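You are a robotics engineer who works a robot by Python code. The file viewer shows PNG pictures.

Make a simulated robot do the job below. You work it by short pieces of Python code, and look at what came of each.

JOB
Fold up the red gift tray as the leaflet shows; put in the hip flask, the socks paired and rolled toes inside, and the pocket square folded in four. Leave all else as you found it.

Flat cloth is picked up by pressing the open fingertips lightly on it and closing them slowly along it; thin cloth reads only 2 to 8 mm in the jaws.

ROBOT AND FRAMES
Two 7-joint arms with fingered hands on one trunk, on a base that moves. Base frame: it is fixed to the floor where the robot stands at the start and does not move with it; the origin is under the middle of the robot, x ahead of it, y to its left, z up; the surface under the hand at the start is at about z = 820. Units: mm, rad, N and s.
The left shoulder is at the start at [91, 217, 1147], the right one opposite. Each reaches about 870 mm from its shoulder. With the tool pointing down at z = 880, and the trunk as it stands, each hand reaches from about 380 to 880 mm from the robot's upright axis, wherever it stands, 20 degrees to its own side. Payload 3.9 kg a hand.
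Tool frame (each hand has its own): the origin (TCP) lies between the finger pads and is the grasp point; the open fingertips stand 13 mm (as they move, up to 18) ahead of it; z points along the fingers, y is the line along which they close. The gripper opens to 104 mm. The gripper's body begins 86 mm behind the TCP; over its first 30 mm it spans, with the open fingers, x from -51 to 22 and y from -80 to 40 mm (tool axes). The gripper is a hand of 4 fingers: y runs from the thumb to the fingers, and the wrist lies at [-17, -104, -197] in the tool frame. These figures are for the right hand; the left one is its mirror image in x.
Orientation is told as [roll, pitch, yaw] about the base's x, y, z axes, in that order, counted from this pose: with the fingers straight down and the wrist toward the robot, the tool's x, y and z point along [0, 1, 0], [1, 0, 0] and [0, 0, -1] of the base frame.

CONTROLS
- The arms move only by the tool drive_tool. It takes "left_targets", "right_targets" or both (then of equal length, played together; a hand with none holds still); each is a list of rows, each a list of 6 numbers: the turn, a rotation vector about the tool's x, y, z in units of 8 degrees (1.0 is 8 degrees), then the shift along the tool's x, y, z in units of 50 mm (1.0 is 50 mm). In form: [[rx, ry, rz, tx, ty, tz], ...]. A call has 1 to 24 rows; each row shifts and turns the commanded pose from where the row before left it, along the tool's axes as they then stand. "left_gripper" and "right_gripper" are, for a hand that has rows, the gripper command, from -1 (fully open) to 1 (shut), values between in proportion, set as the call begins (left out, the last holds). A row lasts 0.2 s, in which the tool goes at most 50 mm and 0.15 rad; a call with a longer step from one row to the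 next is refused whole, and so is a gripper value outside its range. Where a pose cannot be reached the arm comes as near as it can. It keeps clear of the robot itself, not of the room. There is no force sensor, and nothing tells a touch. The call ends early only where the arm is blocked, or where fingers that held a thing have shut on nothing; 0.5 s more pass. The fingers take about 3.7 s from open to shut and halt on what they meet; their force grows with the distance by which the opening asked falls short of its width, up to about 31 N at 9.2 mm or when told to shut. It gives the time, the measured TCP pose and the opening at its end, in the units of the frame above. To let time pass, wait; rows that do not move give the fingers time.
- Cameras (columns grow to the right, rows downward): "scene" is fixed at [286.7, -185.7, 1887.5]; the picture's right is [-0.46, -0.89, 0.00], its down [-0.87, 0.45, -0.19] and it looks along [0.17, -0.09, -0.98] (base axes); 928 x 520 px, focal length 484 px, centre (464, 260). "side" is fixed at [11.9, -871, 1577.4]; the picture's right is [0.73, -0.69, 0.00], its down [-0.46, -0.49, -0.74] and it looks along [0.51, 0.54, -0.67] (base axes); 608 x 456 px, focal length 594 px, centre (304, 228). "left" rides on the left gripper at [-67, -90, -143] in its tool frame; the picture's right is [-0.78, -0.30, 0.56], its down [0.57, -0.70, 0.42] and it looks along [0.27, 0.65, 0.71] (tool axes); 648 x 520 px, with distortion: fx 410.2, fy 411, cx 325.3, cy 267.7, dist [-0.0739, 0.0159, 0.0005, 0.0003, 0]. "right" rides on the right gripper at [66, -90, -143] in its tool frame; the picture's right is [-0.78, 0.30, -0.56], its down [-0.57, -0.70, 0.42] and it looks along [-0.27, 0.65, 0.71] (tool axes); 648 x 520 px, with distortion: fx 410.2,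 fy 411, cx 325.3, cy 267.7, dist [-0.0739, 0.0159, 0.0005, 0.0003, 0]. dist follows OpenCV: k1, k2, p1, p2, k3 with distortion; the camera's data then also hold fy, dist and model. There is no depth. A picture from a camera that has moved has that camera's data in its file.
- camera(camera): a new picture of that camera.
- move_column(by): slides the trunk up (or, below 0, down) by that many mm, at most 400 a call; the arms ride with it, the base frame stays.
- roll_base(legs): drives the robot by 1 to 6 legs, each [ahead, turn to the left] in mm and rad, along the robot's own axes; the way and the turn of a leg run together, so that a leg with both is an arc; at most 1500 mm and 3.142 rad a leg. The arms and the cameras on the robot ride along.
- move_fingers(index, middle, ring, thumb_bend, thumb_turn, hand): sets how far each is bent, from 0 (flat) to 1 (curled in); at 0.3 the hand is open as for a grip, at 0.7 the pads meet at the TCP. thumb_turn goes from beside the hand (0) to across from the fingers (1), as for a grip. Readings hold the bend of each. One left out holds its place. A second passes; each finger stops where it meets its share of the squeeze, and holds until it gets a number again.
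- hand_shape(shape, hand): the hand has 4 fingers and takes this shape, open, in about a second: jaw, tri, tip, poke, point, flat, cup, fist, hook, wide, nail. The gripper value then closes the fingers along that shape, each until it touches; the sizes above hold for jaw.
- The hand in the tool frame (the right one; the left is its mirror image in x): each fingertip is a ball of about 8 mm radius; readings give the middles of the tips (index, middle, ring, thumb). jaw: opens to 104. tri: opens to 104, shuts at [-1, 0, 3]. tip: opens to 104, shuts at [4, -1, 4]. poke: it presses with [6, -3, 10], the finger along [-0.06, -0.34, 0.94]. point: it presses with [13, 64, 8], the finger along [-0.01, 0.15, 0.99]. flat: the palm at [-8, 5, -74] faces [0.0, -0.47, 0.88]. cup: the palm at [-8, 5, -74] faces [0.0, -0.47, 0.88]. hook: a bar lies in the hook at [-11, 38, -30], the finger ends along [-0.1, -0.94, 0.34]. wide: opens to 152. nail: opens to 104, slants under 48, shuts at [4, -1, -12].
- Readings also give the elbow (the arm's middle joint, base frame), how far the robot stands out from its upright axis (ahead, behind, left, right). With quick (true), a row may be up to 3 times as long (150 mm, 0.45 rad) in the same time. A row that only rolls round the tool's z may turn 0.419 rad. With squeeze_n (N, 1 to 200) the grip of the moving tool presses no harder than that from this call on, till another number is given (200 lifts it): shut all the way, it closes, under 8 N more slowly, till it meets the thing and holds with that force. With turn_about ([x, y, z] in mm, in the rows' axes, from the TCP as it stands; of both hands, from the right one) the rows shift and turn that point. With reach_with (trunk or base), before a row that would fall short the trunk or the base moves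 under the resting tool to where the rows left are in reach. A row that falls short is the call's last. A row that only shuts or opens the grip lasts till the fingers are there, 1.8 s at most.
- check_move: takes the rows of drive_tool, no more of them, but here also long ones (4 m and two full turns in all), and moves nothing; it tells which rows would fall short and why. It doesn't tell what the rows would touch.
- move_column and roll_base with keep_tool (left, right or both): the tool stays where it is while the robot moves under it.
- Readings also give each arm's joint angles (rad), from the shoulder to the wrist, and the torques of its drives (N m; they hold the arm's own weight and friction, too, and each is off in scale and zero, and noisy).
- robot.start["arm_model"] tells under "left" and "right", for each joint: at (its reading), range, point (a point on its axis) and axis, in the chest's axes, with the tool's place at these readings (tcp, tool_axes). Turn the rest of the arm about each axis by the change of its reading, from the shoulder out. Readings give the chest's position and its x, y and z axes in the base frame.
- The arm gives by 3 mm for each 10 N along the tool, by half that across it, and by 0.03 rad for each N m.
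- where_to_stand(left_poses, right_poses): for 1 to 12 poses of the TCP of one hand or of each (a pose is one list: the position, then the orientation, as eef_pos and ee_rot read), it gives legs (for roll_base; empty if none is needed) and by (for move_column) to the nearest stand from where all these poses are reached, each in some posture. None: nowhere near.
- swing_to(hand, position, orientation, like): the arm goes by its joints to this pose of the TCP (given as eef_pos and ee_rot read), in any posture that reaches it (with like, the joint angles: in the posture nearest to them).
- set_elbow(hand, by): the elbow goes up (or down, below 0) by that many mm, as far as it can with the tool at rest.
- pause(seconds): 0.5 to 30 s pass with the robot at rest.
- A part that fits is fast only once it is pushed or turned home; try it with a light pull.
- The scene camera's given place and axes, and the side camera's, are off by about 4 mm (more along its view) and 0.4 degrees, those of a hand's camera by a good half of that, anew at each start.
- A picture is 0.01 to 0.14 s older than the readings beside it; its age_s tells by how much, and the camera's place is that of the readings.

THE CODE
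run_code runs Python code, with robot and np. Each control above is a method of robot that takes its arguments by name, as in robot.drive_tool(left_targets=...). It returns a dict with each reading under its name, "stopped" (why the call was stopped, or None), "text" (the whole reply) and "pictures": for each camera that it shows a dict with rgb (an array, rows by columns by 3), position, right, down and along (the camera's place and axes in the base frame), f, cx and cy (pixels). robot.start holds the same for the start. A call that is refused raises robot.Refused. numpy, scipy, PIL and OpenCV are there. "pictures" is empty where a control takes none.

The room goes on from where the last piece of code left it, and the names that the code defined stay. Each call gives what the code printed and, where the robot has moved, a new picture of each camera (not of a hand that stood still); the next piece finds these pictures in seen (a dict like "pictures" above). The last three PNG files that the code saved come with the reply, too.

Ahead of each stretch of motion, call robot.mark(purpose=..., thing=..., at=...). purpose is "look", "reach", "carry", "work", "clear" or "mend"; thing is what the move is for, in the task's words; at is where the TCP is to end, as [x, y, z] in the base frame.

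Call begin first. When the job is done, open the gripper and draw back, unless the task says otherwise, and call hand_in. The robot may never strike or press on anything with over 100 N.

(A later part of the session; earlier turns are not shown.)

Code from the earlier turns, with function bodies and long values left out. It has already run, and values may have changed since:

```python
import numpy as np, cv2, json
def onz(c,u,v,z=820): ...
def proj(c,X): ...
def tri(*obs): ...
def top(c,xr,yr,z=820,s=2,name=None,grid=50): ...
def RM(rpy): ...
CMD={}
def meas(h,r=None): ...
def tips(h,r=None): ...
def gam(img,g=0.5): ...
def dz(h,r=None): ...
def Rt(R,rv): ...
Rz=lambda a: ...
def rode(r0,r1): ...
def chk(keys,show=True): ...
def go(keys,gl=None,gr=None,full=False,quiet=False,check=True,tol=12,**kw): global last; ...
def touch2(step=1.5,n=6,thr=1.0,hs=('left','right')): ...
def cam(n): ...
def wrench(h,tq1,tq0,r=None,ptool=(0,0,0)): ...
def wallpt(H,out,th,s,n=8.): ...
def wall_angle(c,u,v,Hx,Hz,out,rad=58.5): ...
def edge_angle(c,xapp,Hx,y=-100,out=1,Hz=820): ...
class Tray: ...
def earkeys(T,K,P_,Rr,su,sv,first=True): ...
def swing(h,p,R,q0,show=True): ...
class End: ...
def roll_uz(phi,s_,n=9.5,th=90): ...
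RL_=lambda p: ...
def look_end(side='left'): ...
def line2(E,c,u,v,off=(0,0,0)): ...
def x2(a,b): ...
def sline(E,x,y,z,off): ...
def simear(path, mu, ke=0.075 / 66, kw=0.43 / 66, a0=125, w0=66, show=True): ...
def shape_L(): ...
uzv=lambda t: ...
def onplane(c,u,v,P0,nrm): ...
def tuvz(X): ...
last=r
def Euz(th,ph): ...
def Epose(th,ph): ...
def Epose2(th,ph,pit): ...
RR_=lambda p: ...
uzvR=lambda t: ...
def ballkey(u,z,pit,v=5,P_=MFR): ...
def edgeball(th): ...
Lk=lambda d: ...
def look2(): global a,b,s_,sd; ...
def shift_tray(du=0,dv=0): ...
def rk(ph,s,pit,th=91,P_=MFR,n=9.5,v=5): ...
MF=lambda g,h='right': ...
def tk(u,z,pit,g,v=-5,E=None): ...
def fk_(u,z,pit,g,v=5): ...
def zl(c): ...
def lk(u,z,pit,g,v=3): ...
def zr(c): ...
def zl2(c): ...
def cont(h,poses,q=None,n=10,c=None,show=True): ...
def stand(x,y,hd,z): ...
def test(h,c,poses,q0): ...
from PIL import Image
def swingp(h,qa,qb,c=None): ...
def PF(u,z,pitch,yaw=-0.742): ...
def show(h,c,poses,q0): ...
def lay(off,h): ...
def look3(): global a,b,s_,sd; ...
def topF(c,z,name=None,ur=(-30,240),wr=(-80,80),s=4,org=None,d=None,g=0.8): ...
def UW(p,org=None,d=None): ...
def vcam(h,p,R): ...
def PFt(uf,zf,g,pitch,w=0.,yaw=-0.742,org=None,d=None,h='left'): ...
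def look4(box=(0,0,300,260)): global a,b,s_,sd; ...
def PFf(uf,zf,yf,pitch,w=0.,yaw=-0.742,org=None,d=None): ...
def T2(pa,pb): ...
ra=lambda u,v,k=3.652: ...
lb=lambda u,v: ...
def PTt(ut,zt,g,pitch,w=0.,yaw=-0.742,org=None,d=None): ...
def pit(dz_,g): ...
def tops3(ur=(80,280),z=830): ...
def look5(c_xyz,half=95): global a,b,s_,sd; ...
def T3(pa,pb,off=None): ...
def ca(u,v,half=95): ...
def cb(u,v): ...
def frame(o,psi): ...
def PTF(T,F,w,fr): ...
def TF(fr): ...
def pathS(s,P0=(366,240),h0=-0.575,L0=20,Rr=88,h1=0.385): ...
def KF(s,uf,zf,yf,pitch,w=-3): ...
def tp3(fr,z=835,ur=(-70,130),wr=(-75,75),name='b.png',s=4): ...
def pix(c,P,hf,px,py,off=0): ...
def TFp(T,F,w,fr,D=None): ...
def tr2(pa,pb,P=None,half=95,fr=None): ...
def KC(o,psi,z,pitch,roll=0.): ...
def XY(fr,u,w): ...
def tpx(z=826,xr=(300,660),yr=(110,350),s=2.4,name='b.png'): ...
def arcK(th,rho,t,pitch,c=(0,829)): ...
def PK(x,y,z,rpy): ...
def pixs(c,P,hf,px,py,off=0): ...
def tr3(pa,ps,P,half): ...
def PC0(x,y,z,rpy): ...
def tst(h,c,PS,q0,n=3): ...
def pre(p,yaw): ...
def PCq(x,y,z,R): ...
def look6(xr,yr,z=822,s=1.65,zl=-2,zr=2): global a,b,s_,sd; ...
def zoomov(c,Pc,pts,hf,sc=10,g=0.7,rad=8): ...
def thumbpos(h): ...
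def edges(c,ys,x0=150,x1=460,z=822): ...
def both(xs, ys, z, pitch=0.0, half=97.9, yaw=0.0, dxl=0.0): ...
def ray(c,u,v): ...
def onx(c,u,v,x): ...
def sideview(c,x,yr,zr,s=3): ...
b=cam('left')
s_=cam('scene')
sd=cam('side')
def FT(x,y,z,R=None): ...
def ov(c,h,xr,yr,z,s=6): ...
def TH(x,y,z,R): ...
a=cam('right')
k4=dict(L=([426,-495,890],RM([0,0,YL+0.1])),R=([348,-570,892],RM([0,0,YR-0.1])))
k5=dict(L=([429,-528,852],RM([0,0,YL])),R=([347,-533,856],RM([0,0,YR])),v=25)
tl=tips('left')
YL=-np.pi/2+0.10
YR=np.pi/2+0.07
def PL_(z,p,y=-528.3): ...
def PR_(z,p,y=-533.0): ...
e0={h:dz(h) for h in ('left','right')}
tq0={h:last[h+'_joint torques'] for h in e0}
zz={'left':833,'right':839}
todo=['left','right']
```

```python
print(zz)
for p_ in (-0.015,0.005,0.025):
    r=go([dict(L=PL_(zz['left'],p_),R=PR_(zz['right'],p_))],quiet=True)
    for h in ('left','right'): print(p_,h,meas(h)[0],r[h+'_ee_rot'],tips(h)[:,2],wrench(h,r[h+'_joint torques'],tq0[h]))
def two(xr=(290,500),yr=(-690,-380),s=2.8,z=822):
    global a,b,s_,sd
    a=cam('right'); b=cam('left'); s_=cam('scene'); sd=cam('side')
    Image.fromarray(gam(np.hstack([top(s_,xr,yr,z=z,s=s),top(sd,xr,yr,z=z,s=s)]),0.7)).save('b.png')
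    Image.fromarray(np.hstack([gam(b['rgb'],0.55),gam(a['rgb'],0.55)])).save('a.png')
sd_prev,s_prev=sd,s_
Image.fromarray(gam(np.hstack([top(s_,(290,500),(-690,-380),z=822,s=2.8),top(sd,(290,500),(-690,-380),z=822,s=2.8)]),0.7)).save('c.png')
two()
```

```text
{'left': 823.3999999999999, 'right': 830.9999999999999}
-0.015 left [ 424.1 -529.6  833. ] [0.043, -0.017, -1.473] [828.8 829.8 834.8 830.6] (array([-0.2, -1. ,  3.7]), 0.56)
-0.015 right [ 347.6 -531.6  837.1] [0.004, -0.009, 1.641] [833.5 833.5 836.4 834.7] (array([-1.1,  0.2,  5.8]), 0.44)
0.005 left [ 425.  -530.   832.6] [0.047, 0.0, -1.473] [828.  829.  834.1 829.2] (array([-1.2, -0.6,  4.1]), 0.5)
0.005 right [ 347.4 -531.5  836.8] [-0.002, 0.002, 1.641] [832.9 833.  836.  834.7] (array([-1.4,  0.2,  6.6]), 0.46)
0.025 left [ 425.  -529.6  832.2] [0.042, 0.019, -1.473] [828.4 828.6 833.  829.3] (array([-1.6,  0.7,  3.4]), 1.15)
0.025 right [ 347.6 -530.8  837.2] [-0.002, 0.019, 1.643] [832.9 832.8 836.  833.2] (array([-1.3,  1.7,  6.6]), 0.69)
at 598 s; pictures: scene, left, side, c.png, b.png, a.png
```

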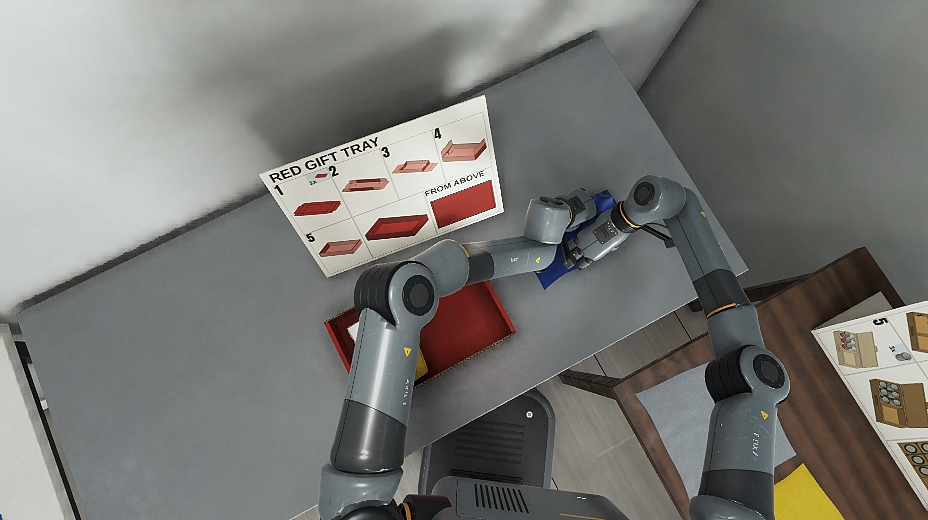

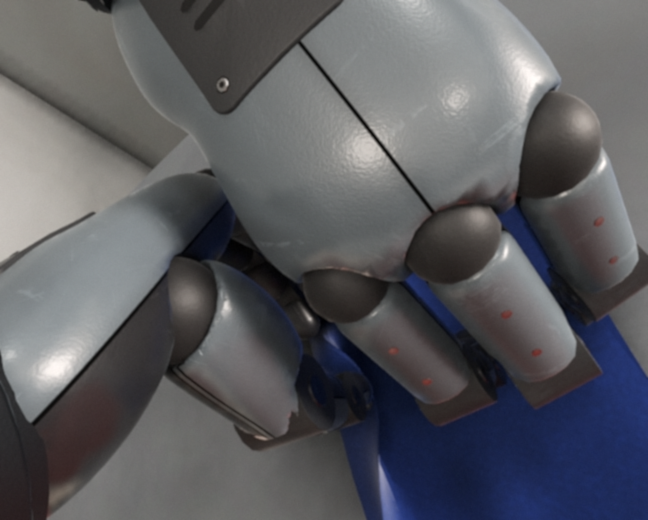

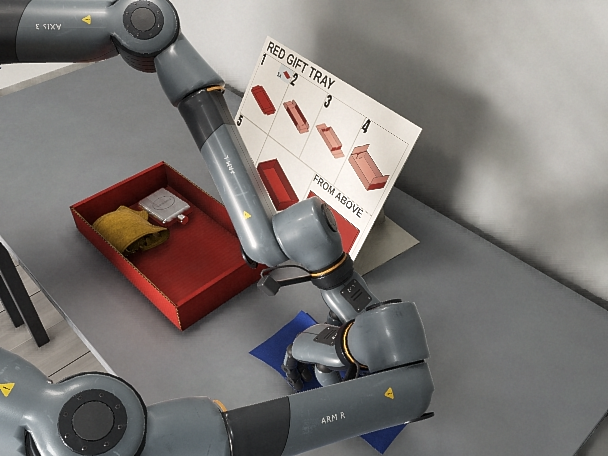

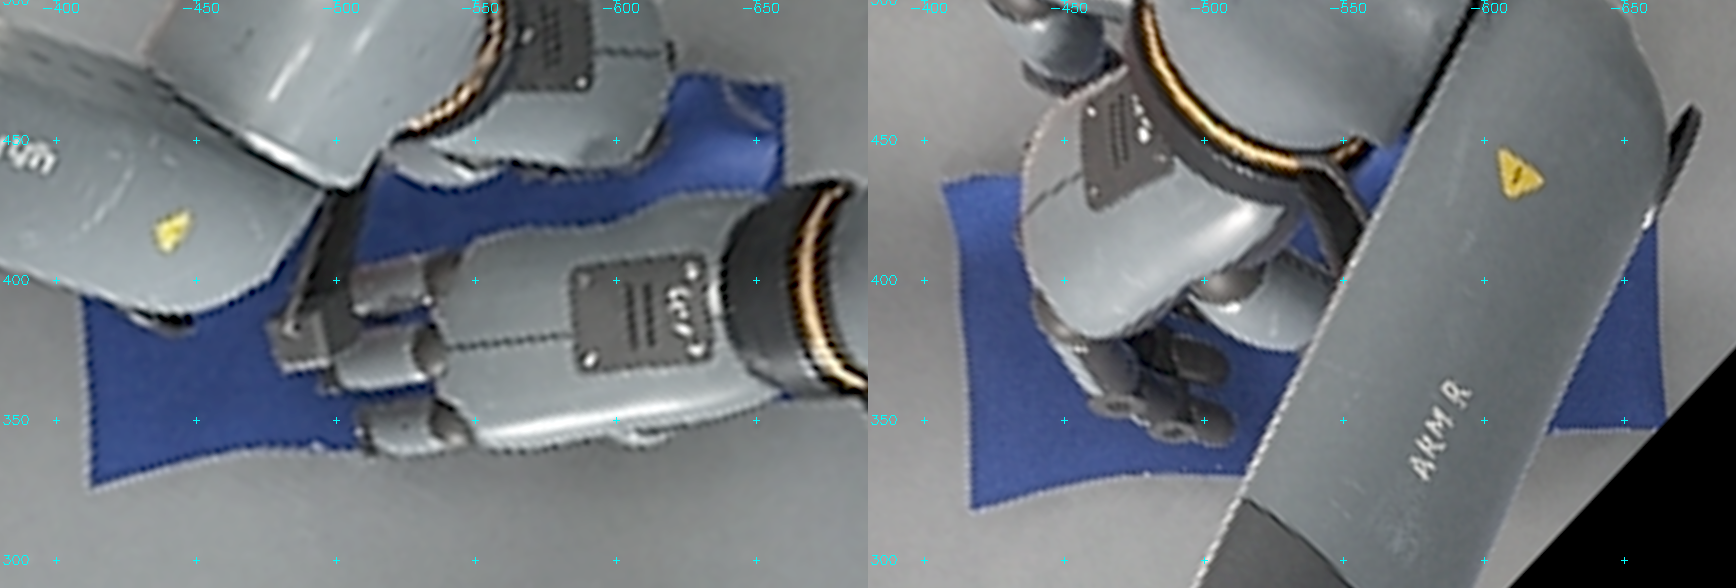

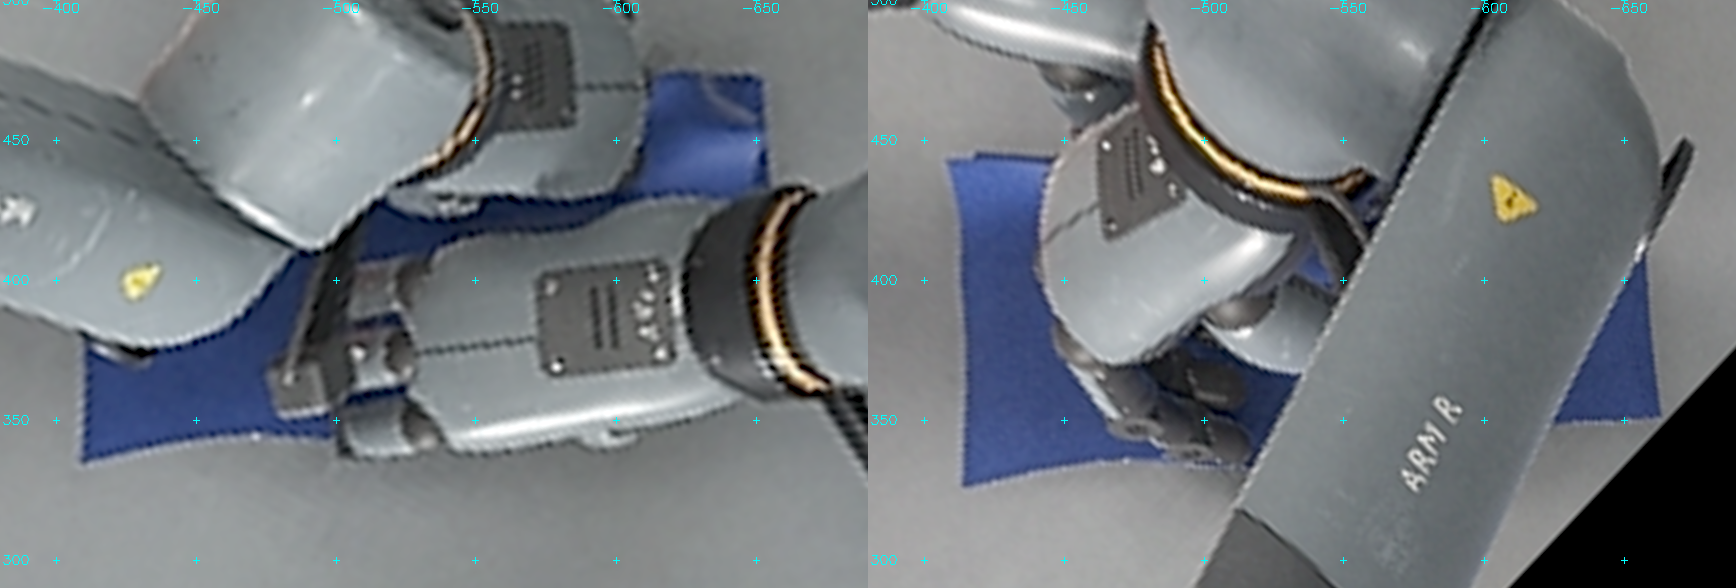

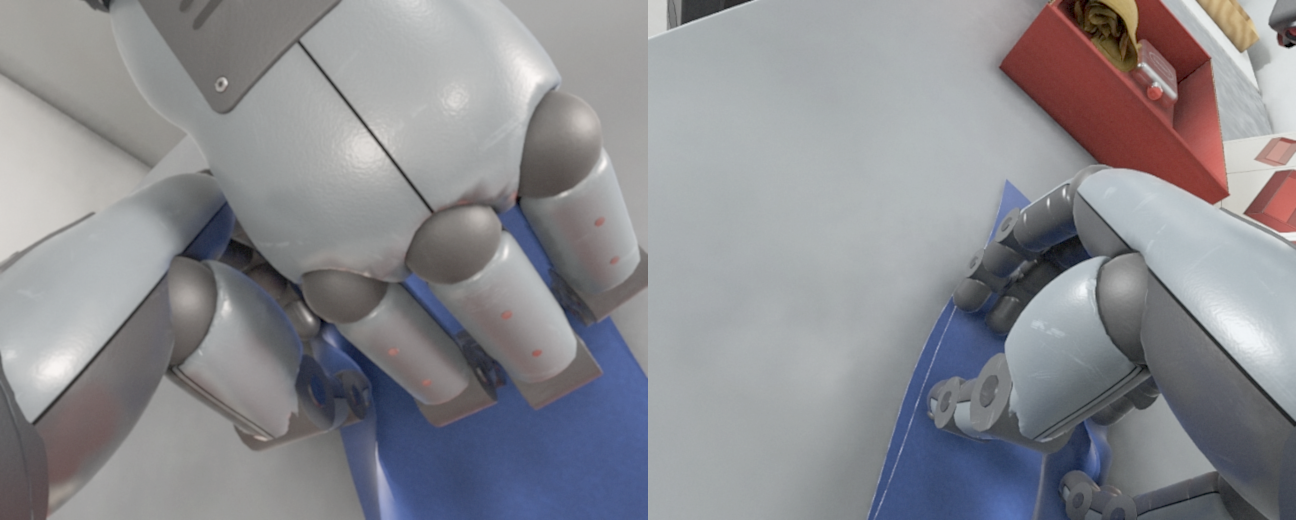

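```python
for p_ in (0.042,0.058):
    r=go([dict(L=PL_(zz['left'],p_),R=PR_(zz['right'],-0.002))],quiet=True)
    for h in ('left','right'): print(p_,h,meas(h)[0],r[h+'_ee_rot'],tips(h)[:,2],r[h+'_fingertips'],wrench(h,r[h+'_joint torques'],tq0[h]))
    if meas('left')[0][2]>832.55: break
```

```text
0.042 left [ 425.2 -530.4  832.6] [0.044, 0.033, -1.475] [827.2 827.8 833.5 830.2] [[-8.7, 22.8, 4.3], [11.4, 20.8, 4.6], [30.9, 17.1, -0.1], [0.7, -22.0, 3.2]] (array([-1.5,  1.9,  7.1]), 0.69)
0.042 right [ 347.5 -531.3  837.1] [-0.001, 0.0, 1.642] [832.8 833.3 836.3 834.8] [[9.3, 25.3, 4.3], [-11.4, 24.9, 3.8], [-31.9, 24.8, 0.8], [0.6, -25.6, 2.3]] (array([-0.7,  0.9,  5.4]), 0.73)
at 599 s; pictures: scene, side
```

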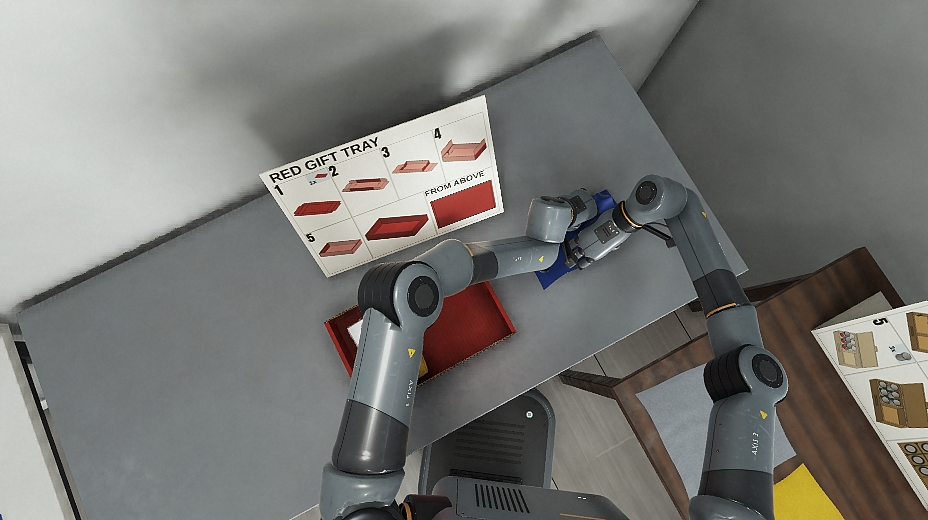

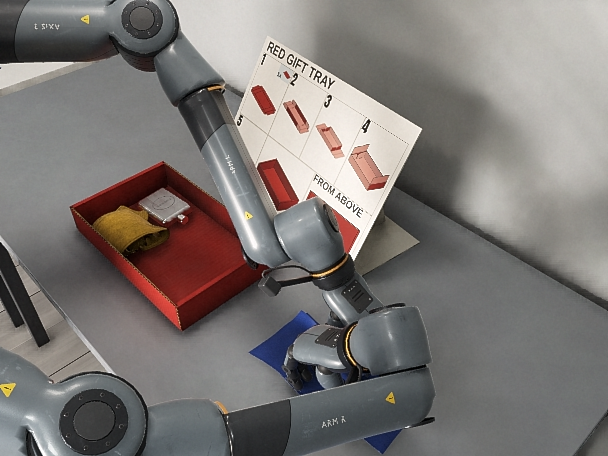

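```python
robot.mark(purpose='work',thing='pocket square',at=[425,-529,832])
go([dict(L=PL_(zz['left'],0.022),R=PR_(zz['right']-0.4,-0.003))],quiet=True)
s_0,sd_0=cam('scene'),cam('side')
try:
    r=go([dict(L=PL_(zz['left'],0.022),R=PR_(zz['right']-0.4,-0.003),n=2),dict(L=PL_(zz['left']-0.4,0.014),R=PR_(zz['right']-0.9,-0.012),n=4),dict(L=PL_(zz['left']-0.4,0.014),R=PR_(zz['right']-0.9,-0.012),n=3)],gl=1,gr=1,full=True,squeeze_n=12)
except RuntimeError as e: print(e)
print(tips('left'),tips('right'))
Image.fromarray(gam(np.hstack([top(s_0,(290,500),(-690,-380),z=822,s=2.8),top(sd_0,(290,500),(-690,-380),z=822,s=2.8)]),0.7)).save('c.png')
two()
```

```text
left [ 423.9 -530.   832.9] [ 0.045  0.009 -1.475] err [-0.6 -0.6  6.1] [-0.004 -0.005 -0.004] gap 8.4 q [ 1.56  0.39 -2.05  1.32  1.08 -0.28  0.9 ]
    bend [0.7, 0.68, 0.7, 0.67, 1.0] tips [[-8.0, 10.4, 3.0], [9.8, 10.3, 4.2], [29.9, 6.7, 0.4], [0.4, -5.8, 0.9]] tq [18.01, 4.18, 5.06, -2.04, -0.38, -0.02, 0.25]
right [ 347.8 -531.7  838. ] [-0.003 -0.01   1.642] err [0.4 0.3 4.1] [-0.002 -0.003  0.001] gap 0.0 q [ 0.97  0.58 -1.02  0.73 -1.31  1.56  1.08]
    bend [0.69, 0.7, 0.72, 0.7, 1.0] tips [[6.9, 6.4, 5.3], [-11.0, 5.5, 5.1], [-29.1, 0.1, 0.9], [-0.5, -9.9, 4.1]] tq [10.58, 3.54, 2.76, 1.02, 0.36, 0.05, -0.05]
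[[ 417.1 -541.1  829.4]
 [ 434.8 -539.3  829.1]
 [ 454.3 -533.8  833.8]
 [ 423.8 -524.2  832.1]] [[ 340.5 -525.8  832.7]
 [ 358.4 -525.4  833. ]
 [ 376.8 -529.5  837.2]
 [ 349.  -541.5  833.8]]
at 604 s; pictures: scene, right, left, side, c.png, b.png, a.png
```

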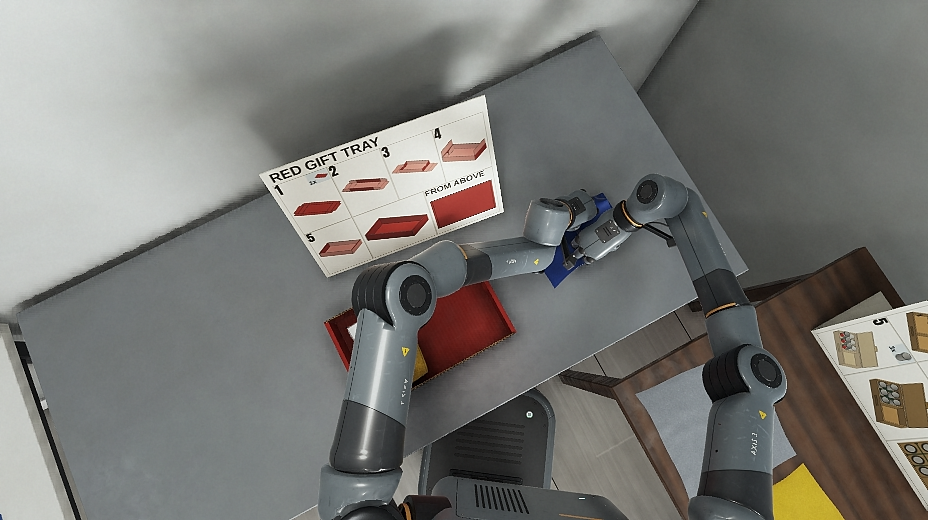

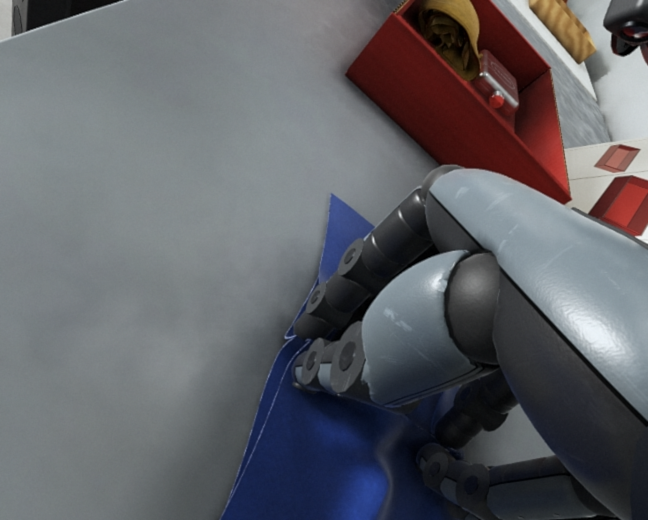

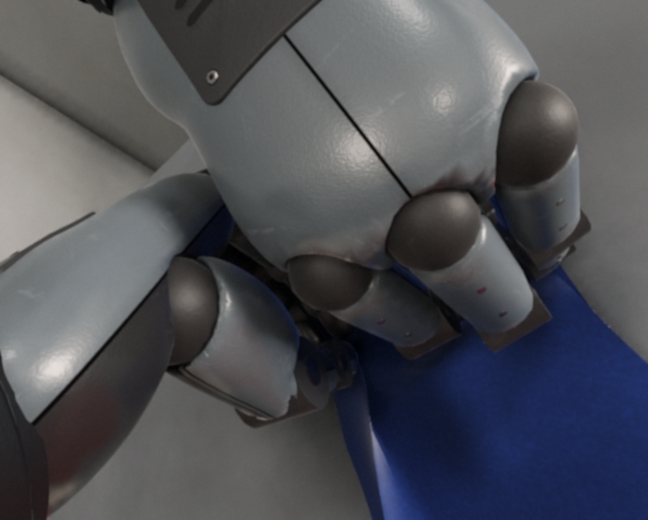

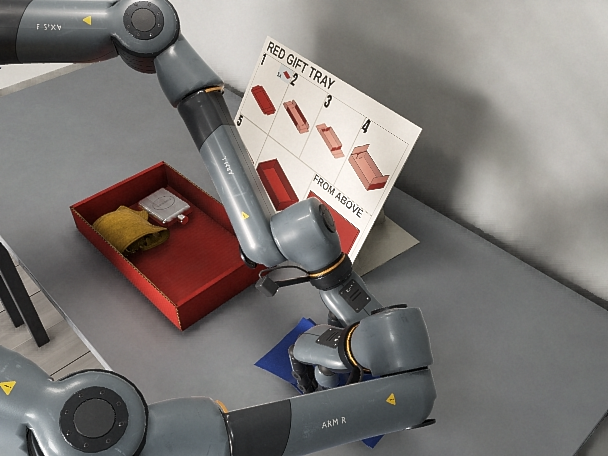

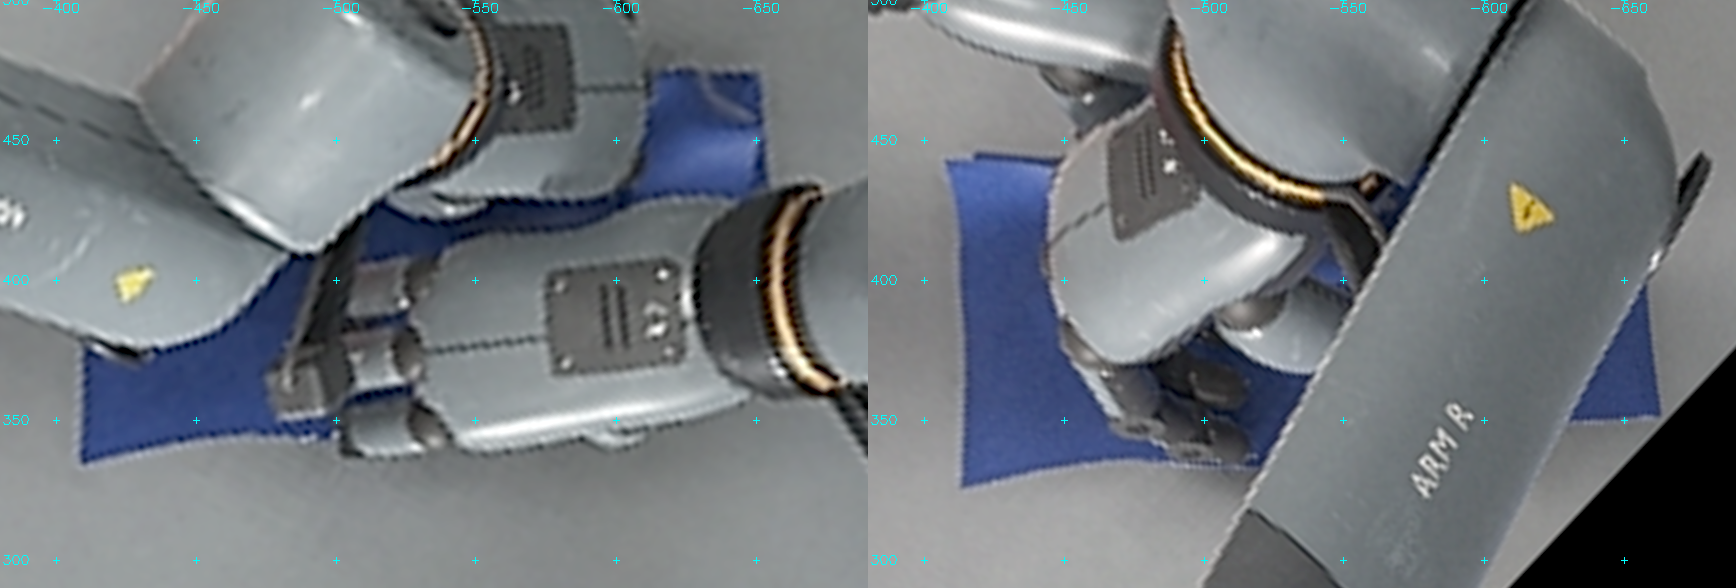

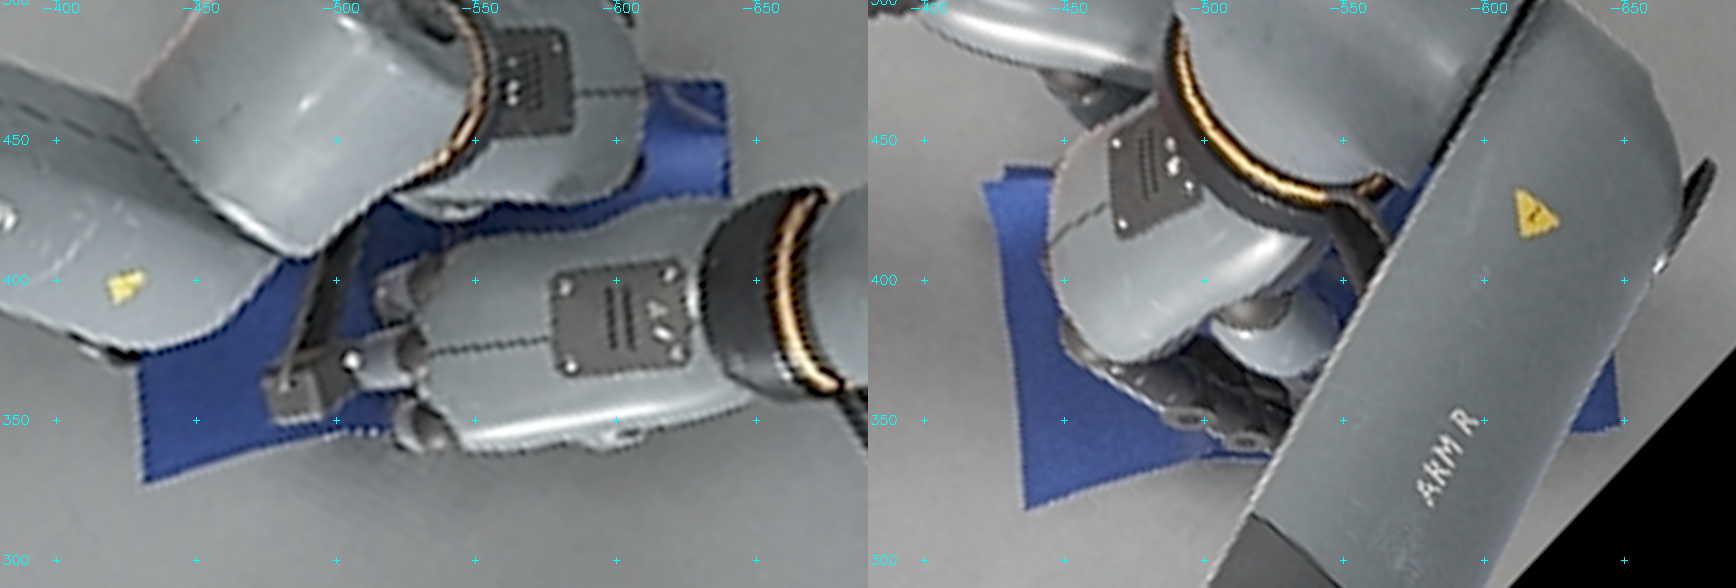

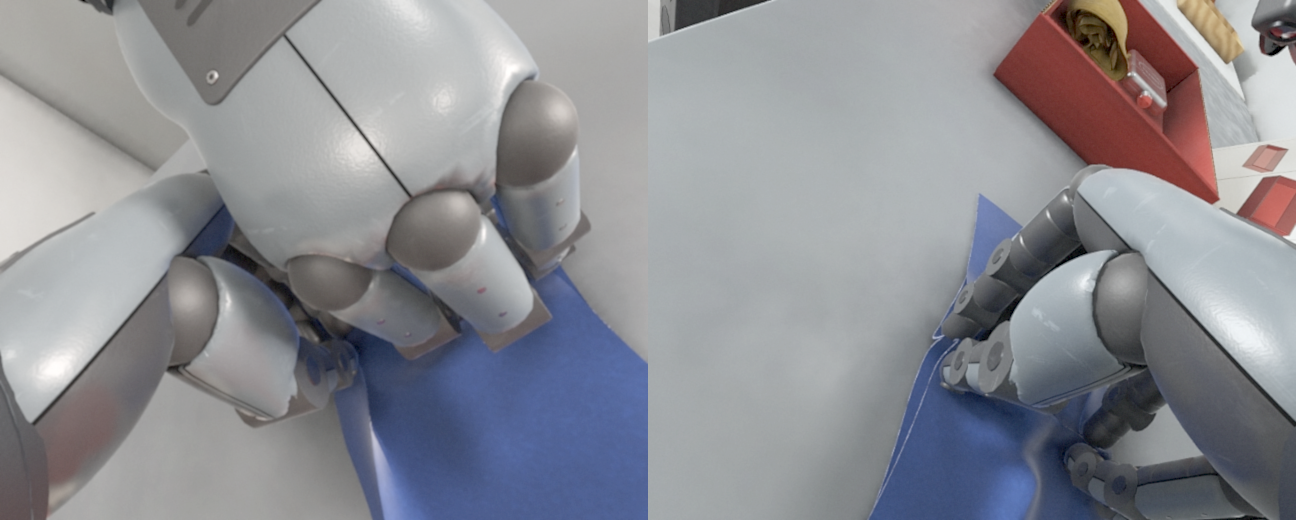

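```python
def face(xm,ym,z,yaw,lean=0.0,half=38.9,rl=0.04):
    # xm,ym: told middle between both pinch centres; yaw of the pinch line
    u=np.array([np.cos(yaw),np.sin(yaw)])
    return dict(L=PCq(xm+half*u[0],ym+half*u[1],z,RM([rl,0.01-lean,-np.pi/2+yaw+0.04])),R=PCq(xm-half*u[0],ym-half*u[1],z+4.0,RM([0,-0.01+lean,np.pi/2+yaw+0.015])))
k=face(386,-531.5,836,0.025,half=38.5); print(k['L'][0],k['R'][0])
def face(xm,ym,z,yaw,lean=0.0,half=38.9,rl=0.04):
    u=np.array([np.cos(yaw),np.sin(yaw)])
    return dict(L=PCq(xm+half*u[0],ym+half*u[1],z,RM([rl,0.01-lean,-np.pi/2+yaw+0.07])),R=PCq(xm-half*u[0],ym-half*u[1],z+4.0,RM([0,-0.01+lean,np.pi/2+yaw+0.045])))
k1=face(386,-531.5,836,0.025,half=38.5); k1['n']=2
k2=face(386,-531.5,868,0.025,half=39.2); k2['v']=12
robot.mark(purpose='carry',thing='pocket square',at=[408,-172,838])
r=go([k1,k2],full=True)
two()
```

```text
[ 424.40374804 -531.58319781  839.78677073] [ 347.47356286 -531.50121857  843.80980983]
left [ 425.9 -532.5  875. ] [ 0.044  0.009 -1.482] err [ 0.8 -0.9  3.2] [-0.001 -0.004 -0.006] gap 8.4 q [ 1.68  0.43 -2.08  1.42  1.2  -0.28  0.86]
    bend [0.7, 0.69, 0.7, 0.68, 1.0] tips [[-8.0, 10.4, 3.0], [10.8, 10.0, 2.7], [29.9, 6.7, 0.4], [-0.5, -4.8, -0.4]] tq [20.23, 4.92, 6.58, -3.14, -0.75, 0.38, 0.3]
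right [ 347.3 -531.5  874.3] [ 0.002 -0.014  1.644] err [ 0.6  0.  -1.5] [0.004 0.002 0.003] gap 0.0 q [ 0.99  0.64 -1.    0.84 -1.3   1.6   1.16]
    bend [0.69, 0.7, 0.72, 0.7, 1.0] tips [[6.9, 6.4, 5.3], [-11.0, 5.5, 4.9], [-29.1, 0.1, 0.9], [-0.5, -9.9, 4.1]] tq [13.9, 5.18, 5.65, 1.68, 1.35, 0.7, 0.1]
at 605 s; pictures: scene, right, left, side, b.png, a.png
```

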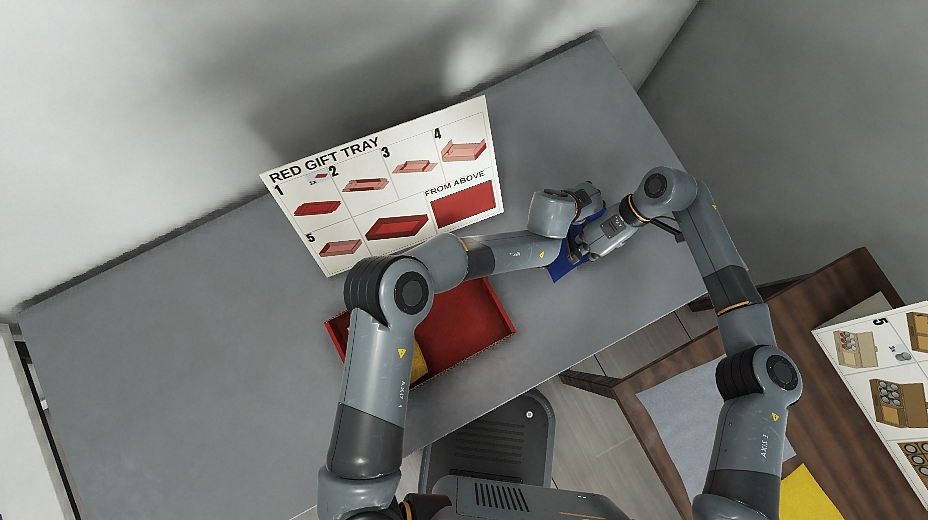

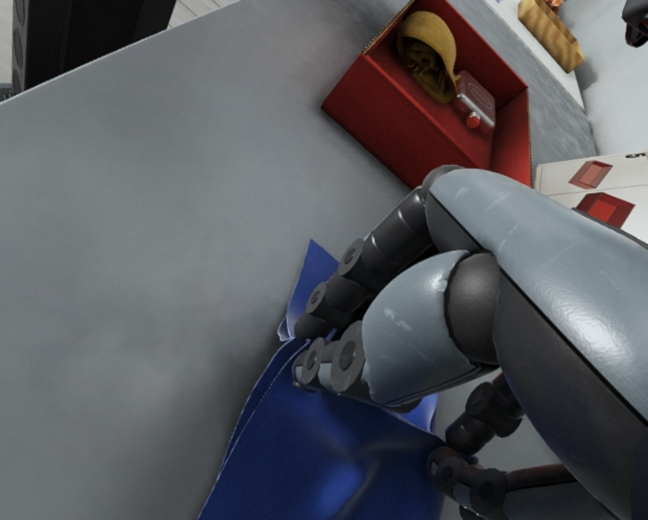

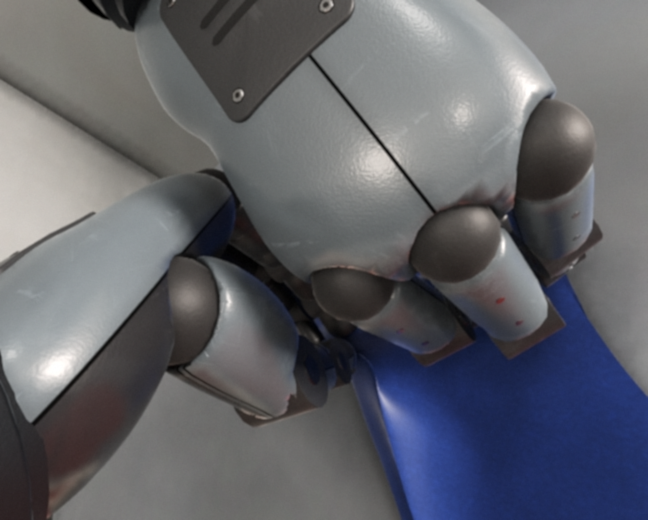

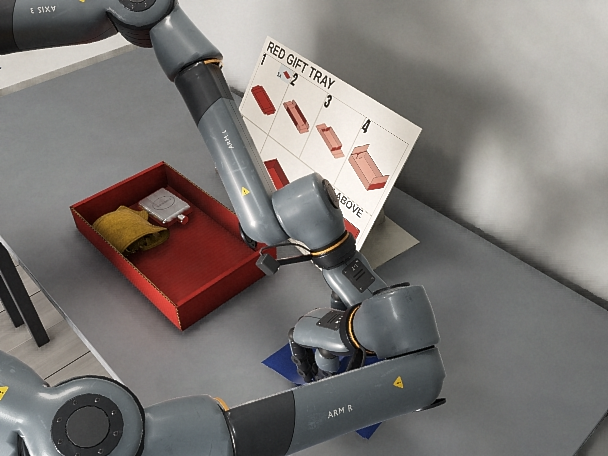

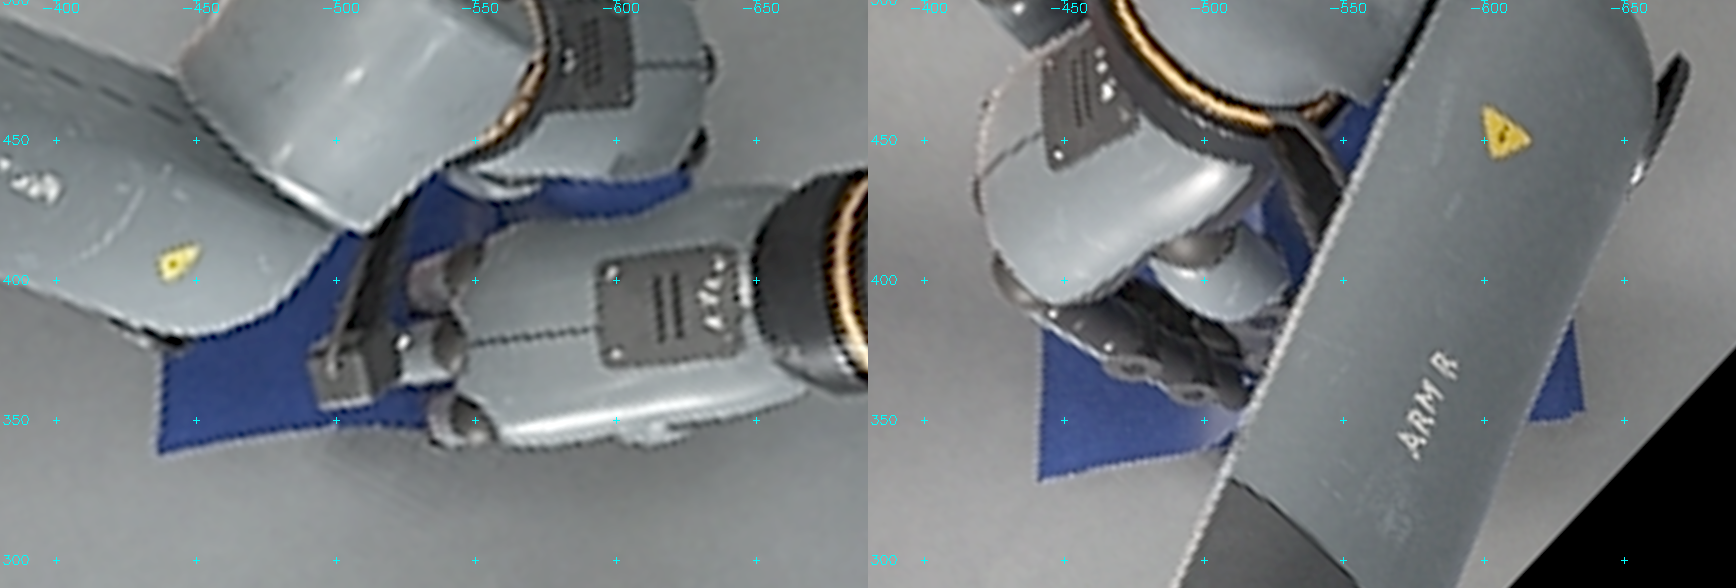

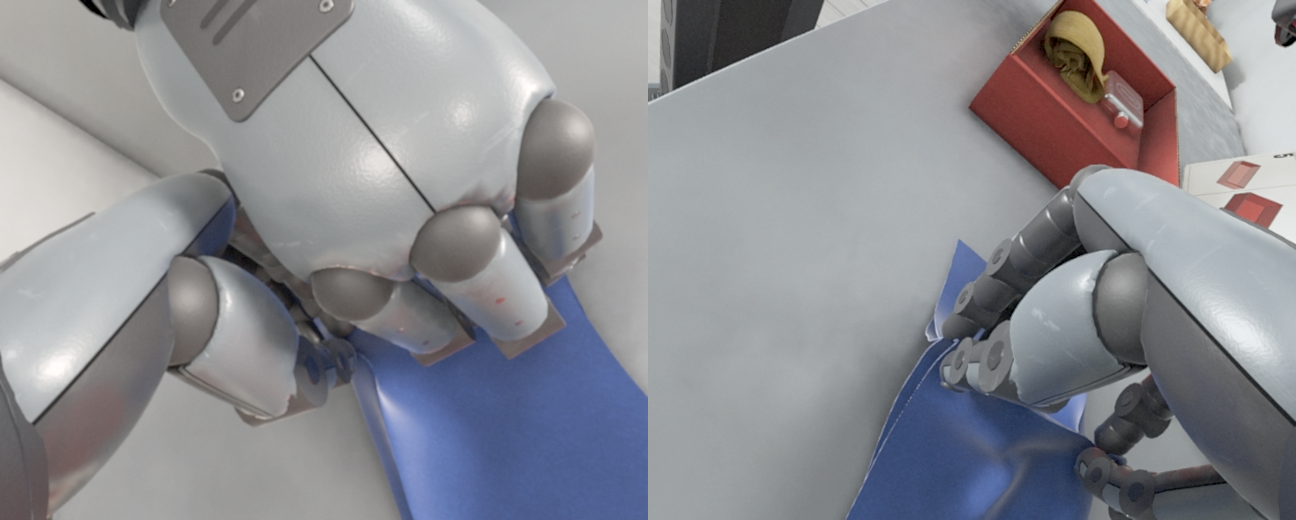

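```python
ks=[face(384,-528,925,0.025,half=39.2),face(379,-505,975,0.025,half=39.2),face(372,-440,1005,0.025,half=39.2),face(364,-340,1010,0.028,half=39.2),face(362,-300,1006,0.028,half=39.2),face(362,-286,998,0.028,half=39.2)]
for k,v in zip(ks,(20,25,30,30,20,10)): k['v']=v
tail=[face(362,-278,945,0.028),face(362,-225,888,0.028,lean=0.12),face(362,-168,838,0.028,lean=0.22)]
print(chk(ks+tail))
r=go(ks,full=True)
a=cam('right'); b=cam('left'); s_=cam('scene'); sd=cam('side')
Image.fromarray(np.hstack([gam(b['rgb'],0.55),gam(a['rgb'],0.55)])).save('a.png')
Image.fromarray(cv2.resize(gam(sd['rgb'],0.7)[140:360,60:340],None,fx=4,fy=4,interpolation=cv2.INTER_CUBIC)).save('c.png')
```

```text
24 rows; ok
True
left [ 401.7 -286.9 1003.7] [ 0.046  0.009 -1.475] err [ 0.6 -0.9  1.9] [-0.    -0.006 -0.002] gap 8.4 q [ 1.97  1.42 -2.22  2.43  0.99 -0.44  0.79]
    bend [0.7, 0.69, 0.7, 0.68, 1.0] tips [[-8.0, 10.4, 3.0], [10.8, 10.0, 2.7], [29.9, 6.7, 0.4], [-0.5, -4.8, -0.4]] tq [14.21, 0.13, 7.1, -1.31, -0.75, 0.42, 0.33]
right [ 324.  -286.5 1004. ] [ 0.005 -0.014  1.646] err [ 1.3 -0.4 -1.8] [0.004 0.005 0.002] gap 0.0 q [ 1.07  0.61 -0.99  1.58 -1.32  1.43  1.95]
    bend [0.69, 0.7, 0.72, 0.7, 1.0] tips [[6.9, 6.4, 5.3], [-11.0, 5.5, 4.9], [-29.1, 0.1, 0.9], [-0.5, -9.9, 4.1]] tq [11.45, 3.35, 7.41, 1.95, 1.44, -0.15, 0.06]
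at 610 s; pictures: scene, right, left, side, a.png, c.png
```

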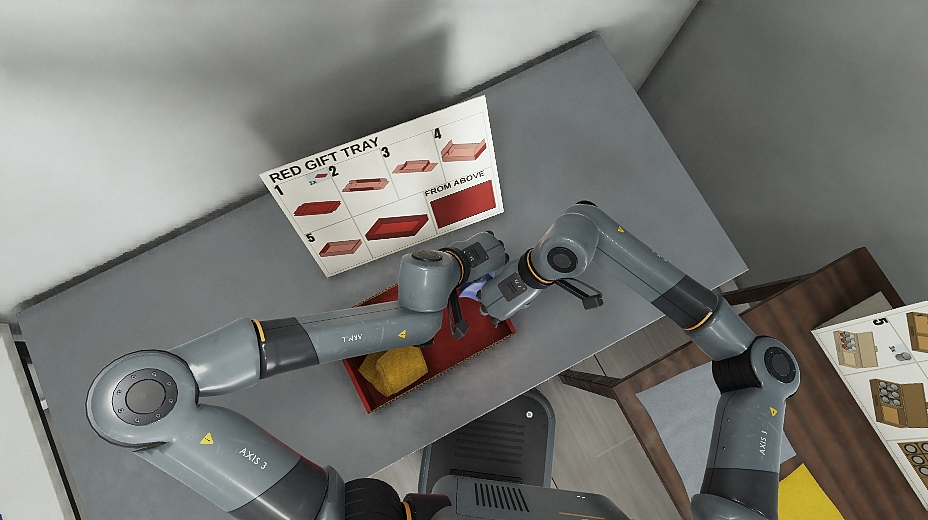

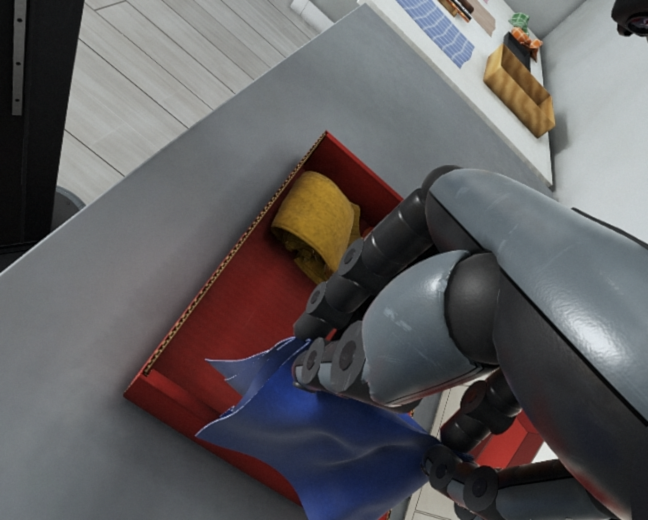

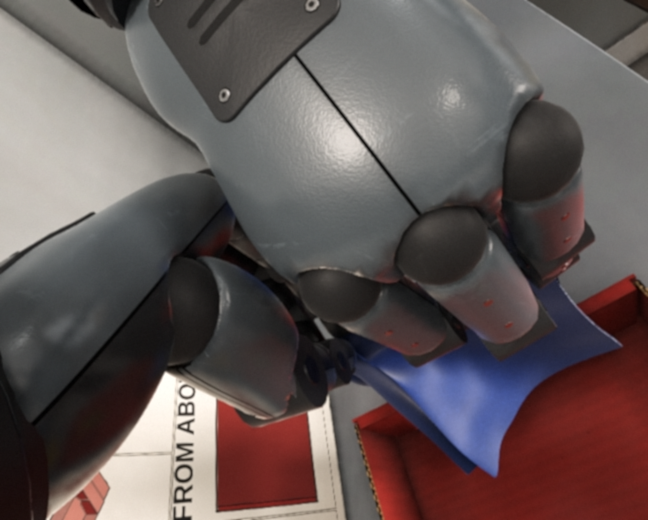

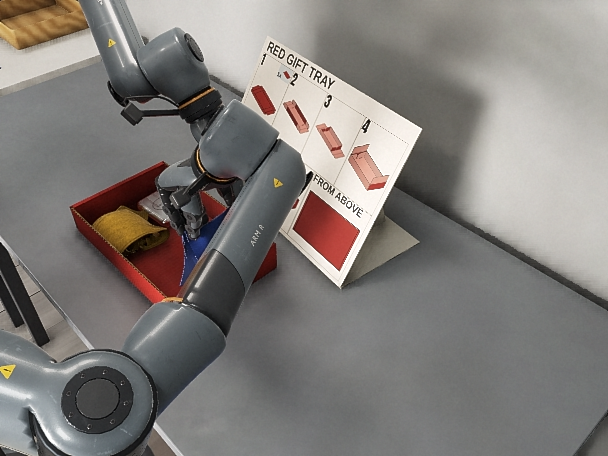

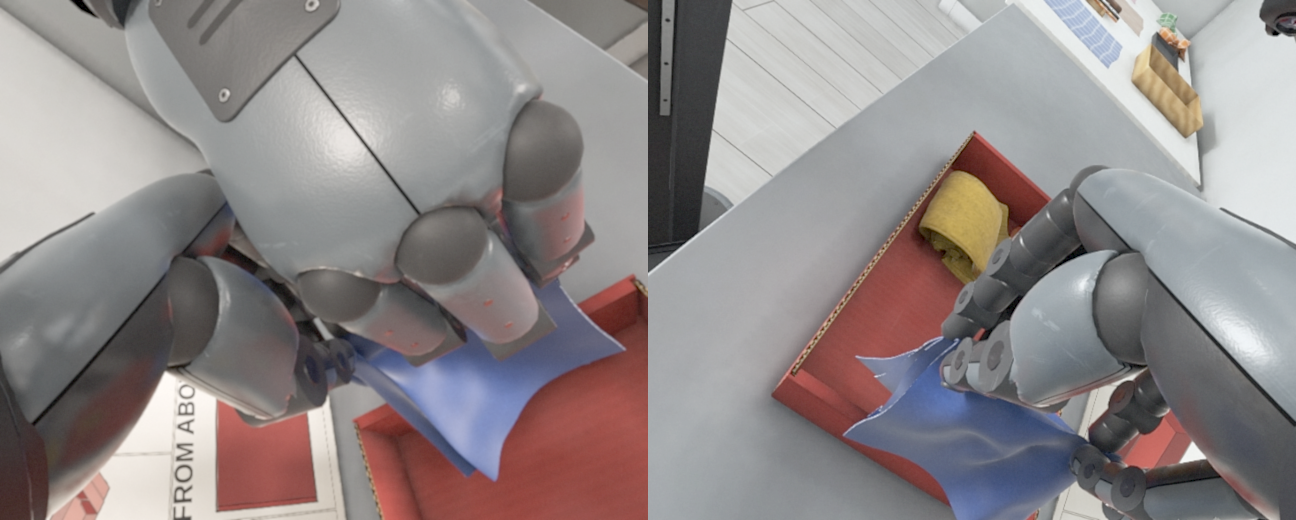

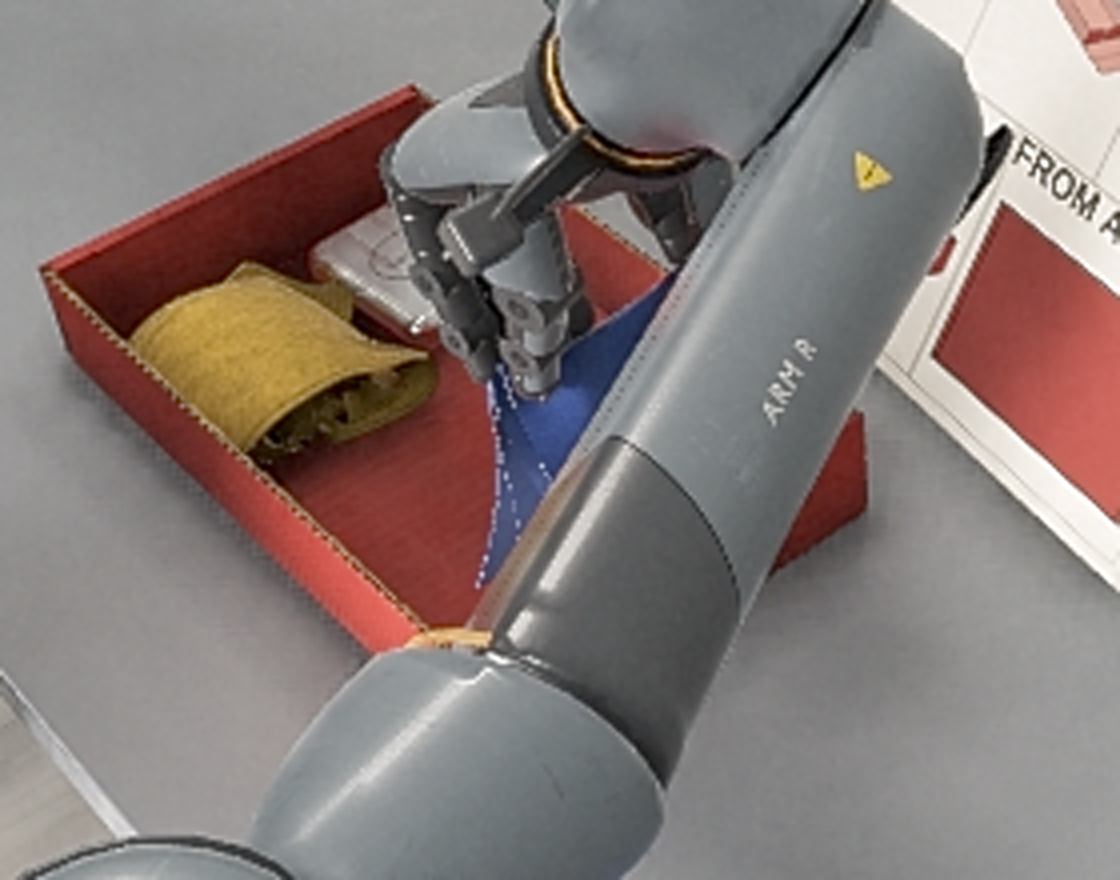

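```python
b2=dict(b); b2['position']=np.array(b['position'])+[8.5,0,4.5]
print('lead near',tri((a,208,357),(b2,625,349)))
for nm,c,uv in (('trail near',a,(197,436)),('lead far',b2,(496,480)),('trail far',b2,(469,475))):
    print(nm,[onz(c,*uv,z).round(0) for z in (880,890,900)])
print('rim corner near-right (right cam)',onz(a,146,372,884).round(0), 'left cam', onz(b2,637,280,884).round(0),'far-right',onz(b2,358,423,884).round(0))
# sock roll right end: side cam + right cam
print('sock tip far',tri((sd,60+438/4,140+375/4),(a,322,281)))
print('sock top of end',tri((sd,60+320/4,140+388/4),(a,303,240)))
Image.fromarray(gam(np.hstack([top(s_,(250,490),(-320,50),z=860,s=2.3),top(a,(250,490),(-320,50),z=864,s=2.3)]),0.7)).save('b.png')
```

```text
lead near (array([ 301.7, -265.5,  882.8]), [0.7, 0.7])
trail near [array([ 323., -310.,  880.]), array([ 321., -313.,  890.]), array([ 319., -316.,  900.])]
lead far [array([ 399., -230.,  880.]), array([ 396., -229.,  890.]), array([ 394., -228.,  900.])]
trail far [array([ 413., -238.,  880.]), array([ 410., -236.,  890.]), array([ 407., -235.,  900.])]
rim corner near-right (right cam) [ 274. -297.  884.] left cam [ 276. -296.  884.] far-right [ 474. -294.  884.]
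sock tip far (array([ 338.9, -191.5,  919.7]), [9.9, 9.9])
sock top of end (array([ 310.3, -149.8,  901.7]), [6.3, 6.3])
at 610 s; pictures: b.png
```

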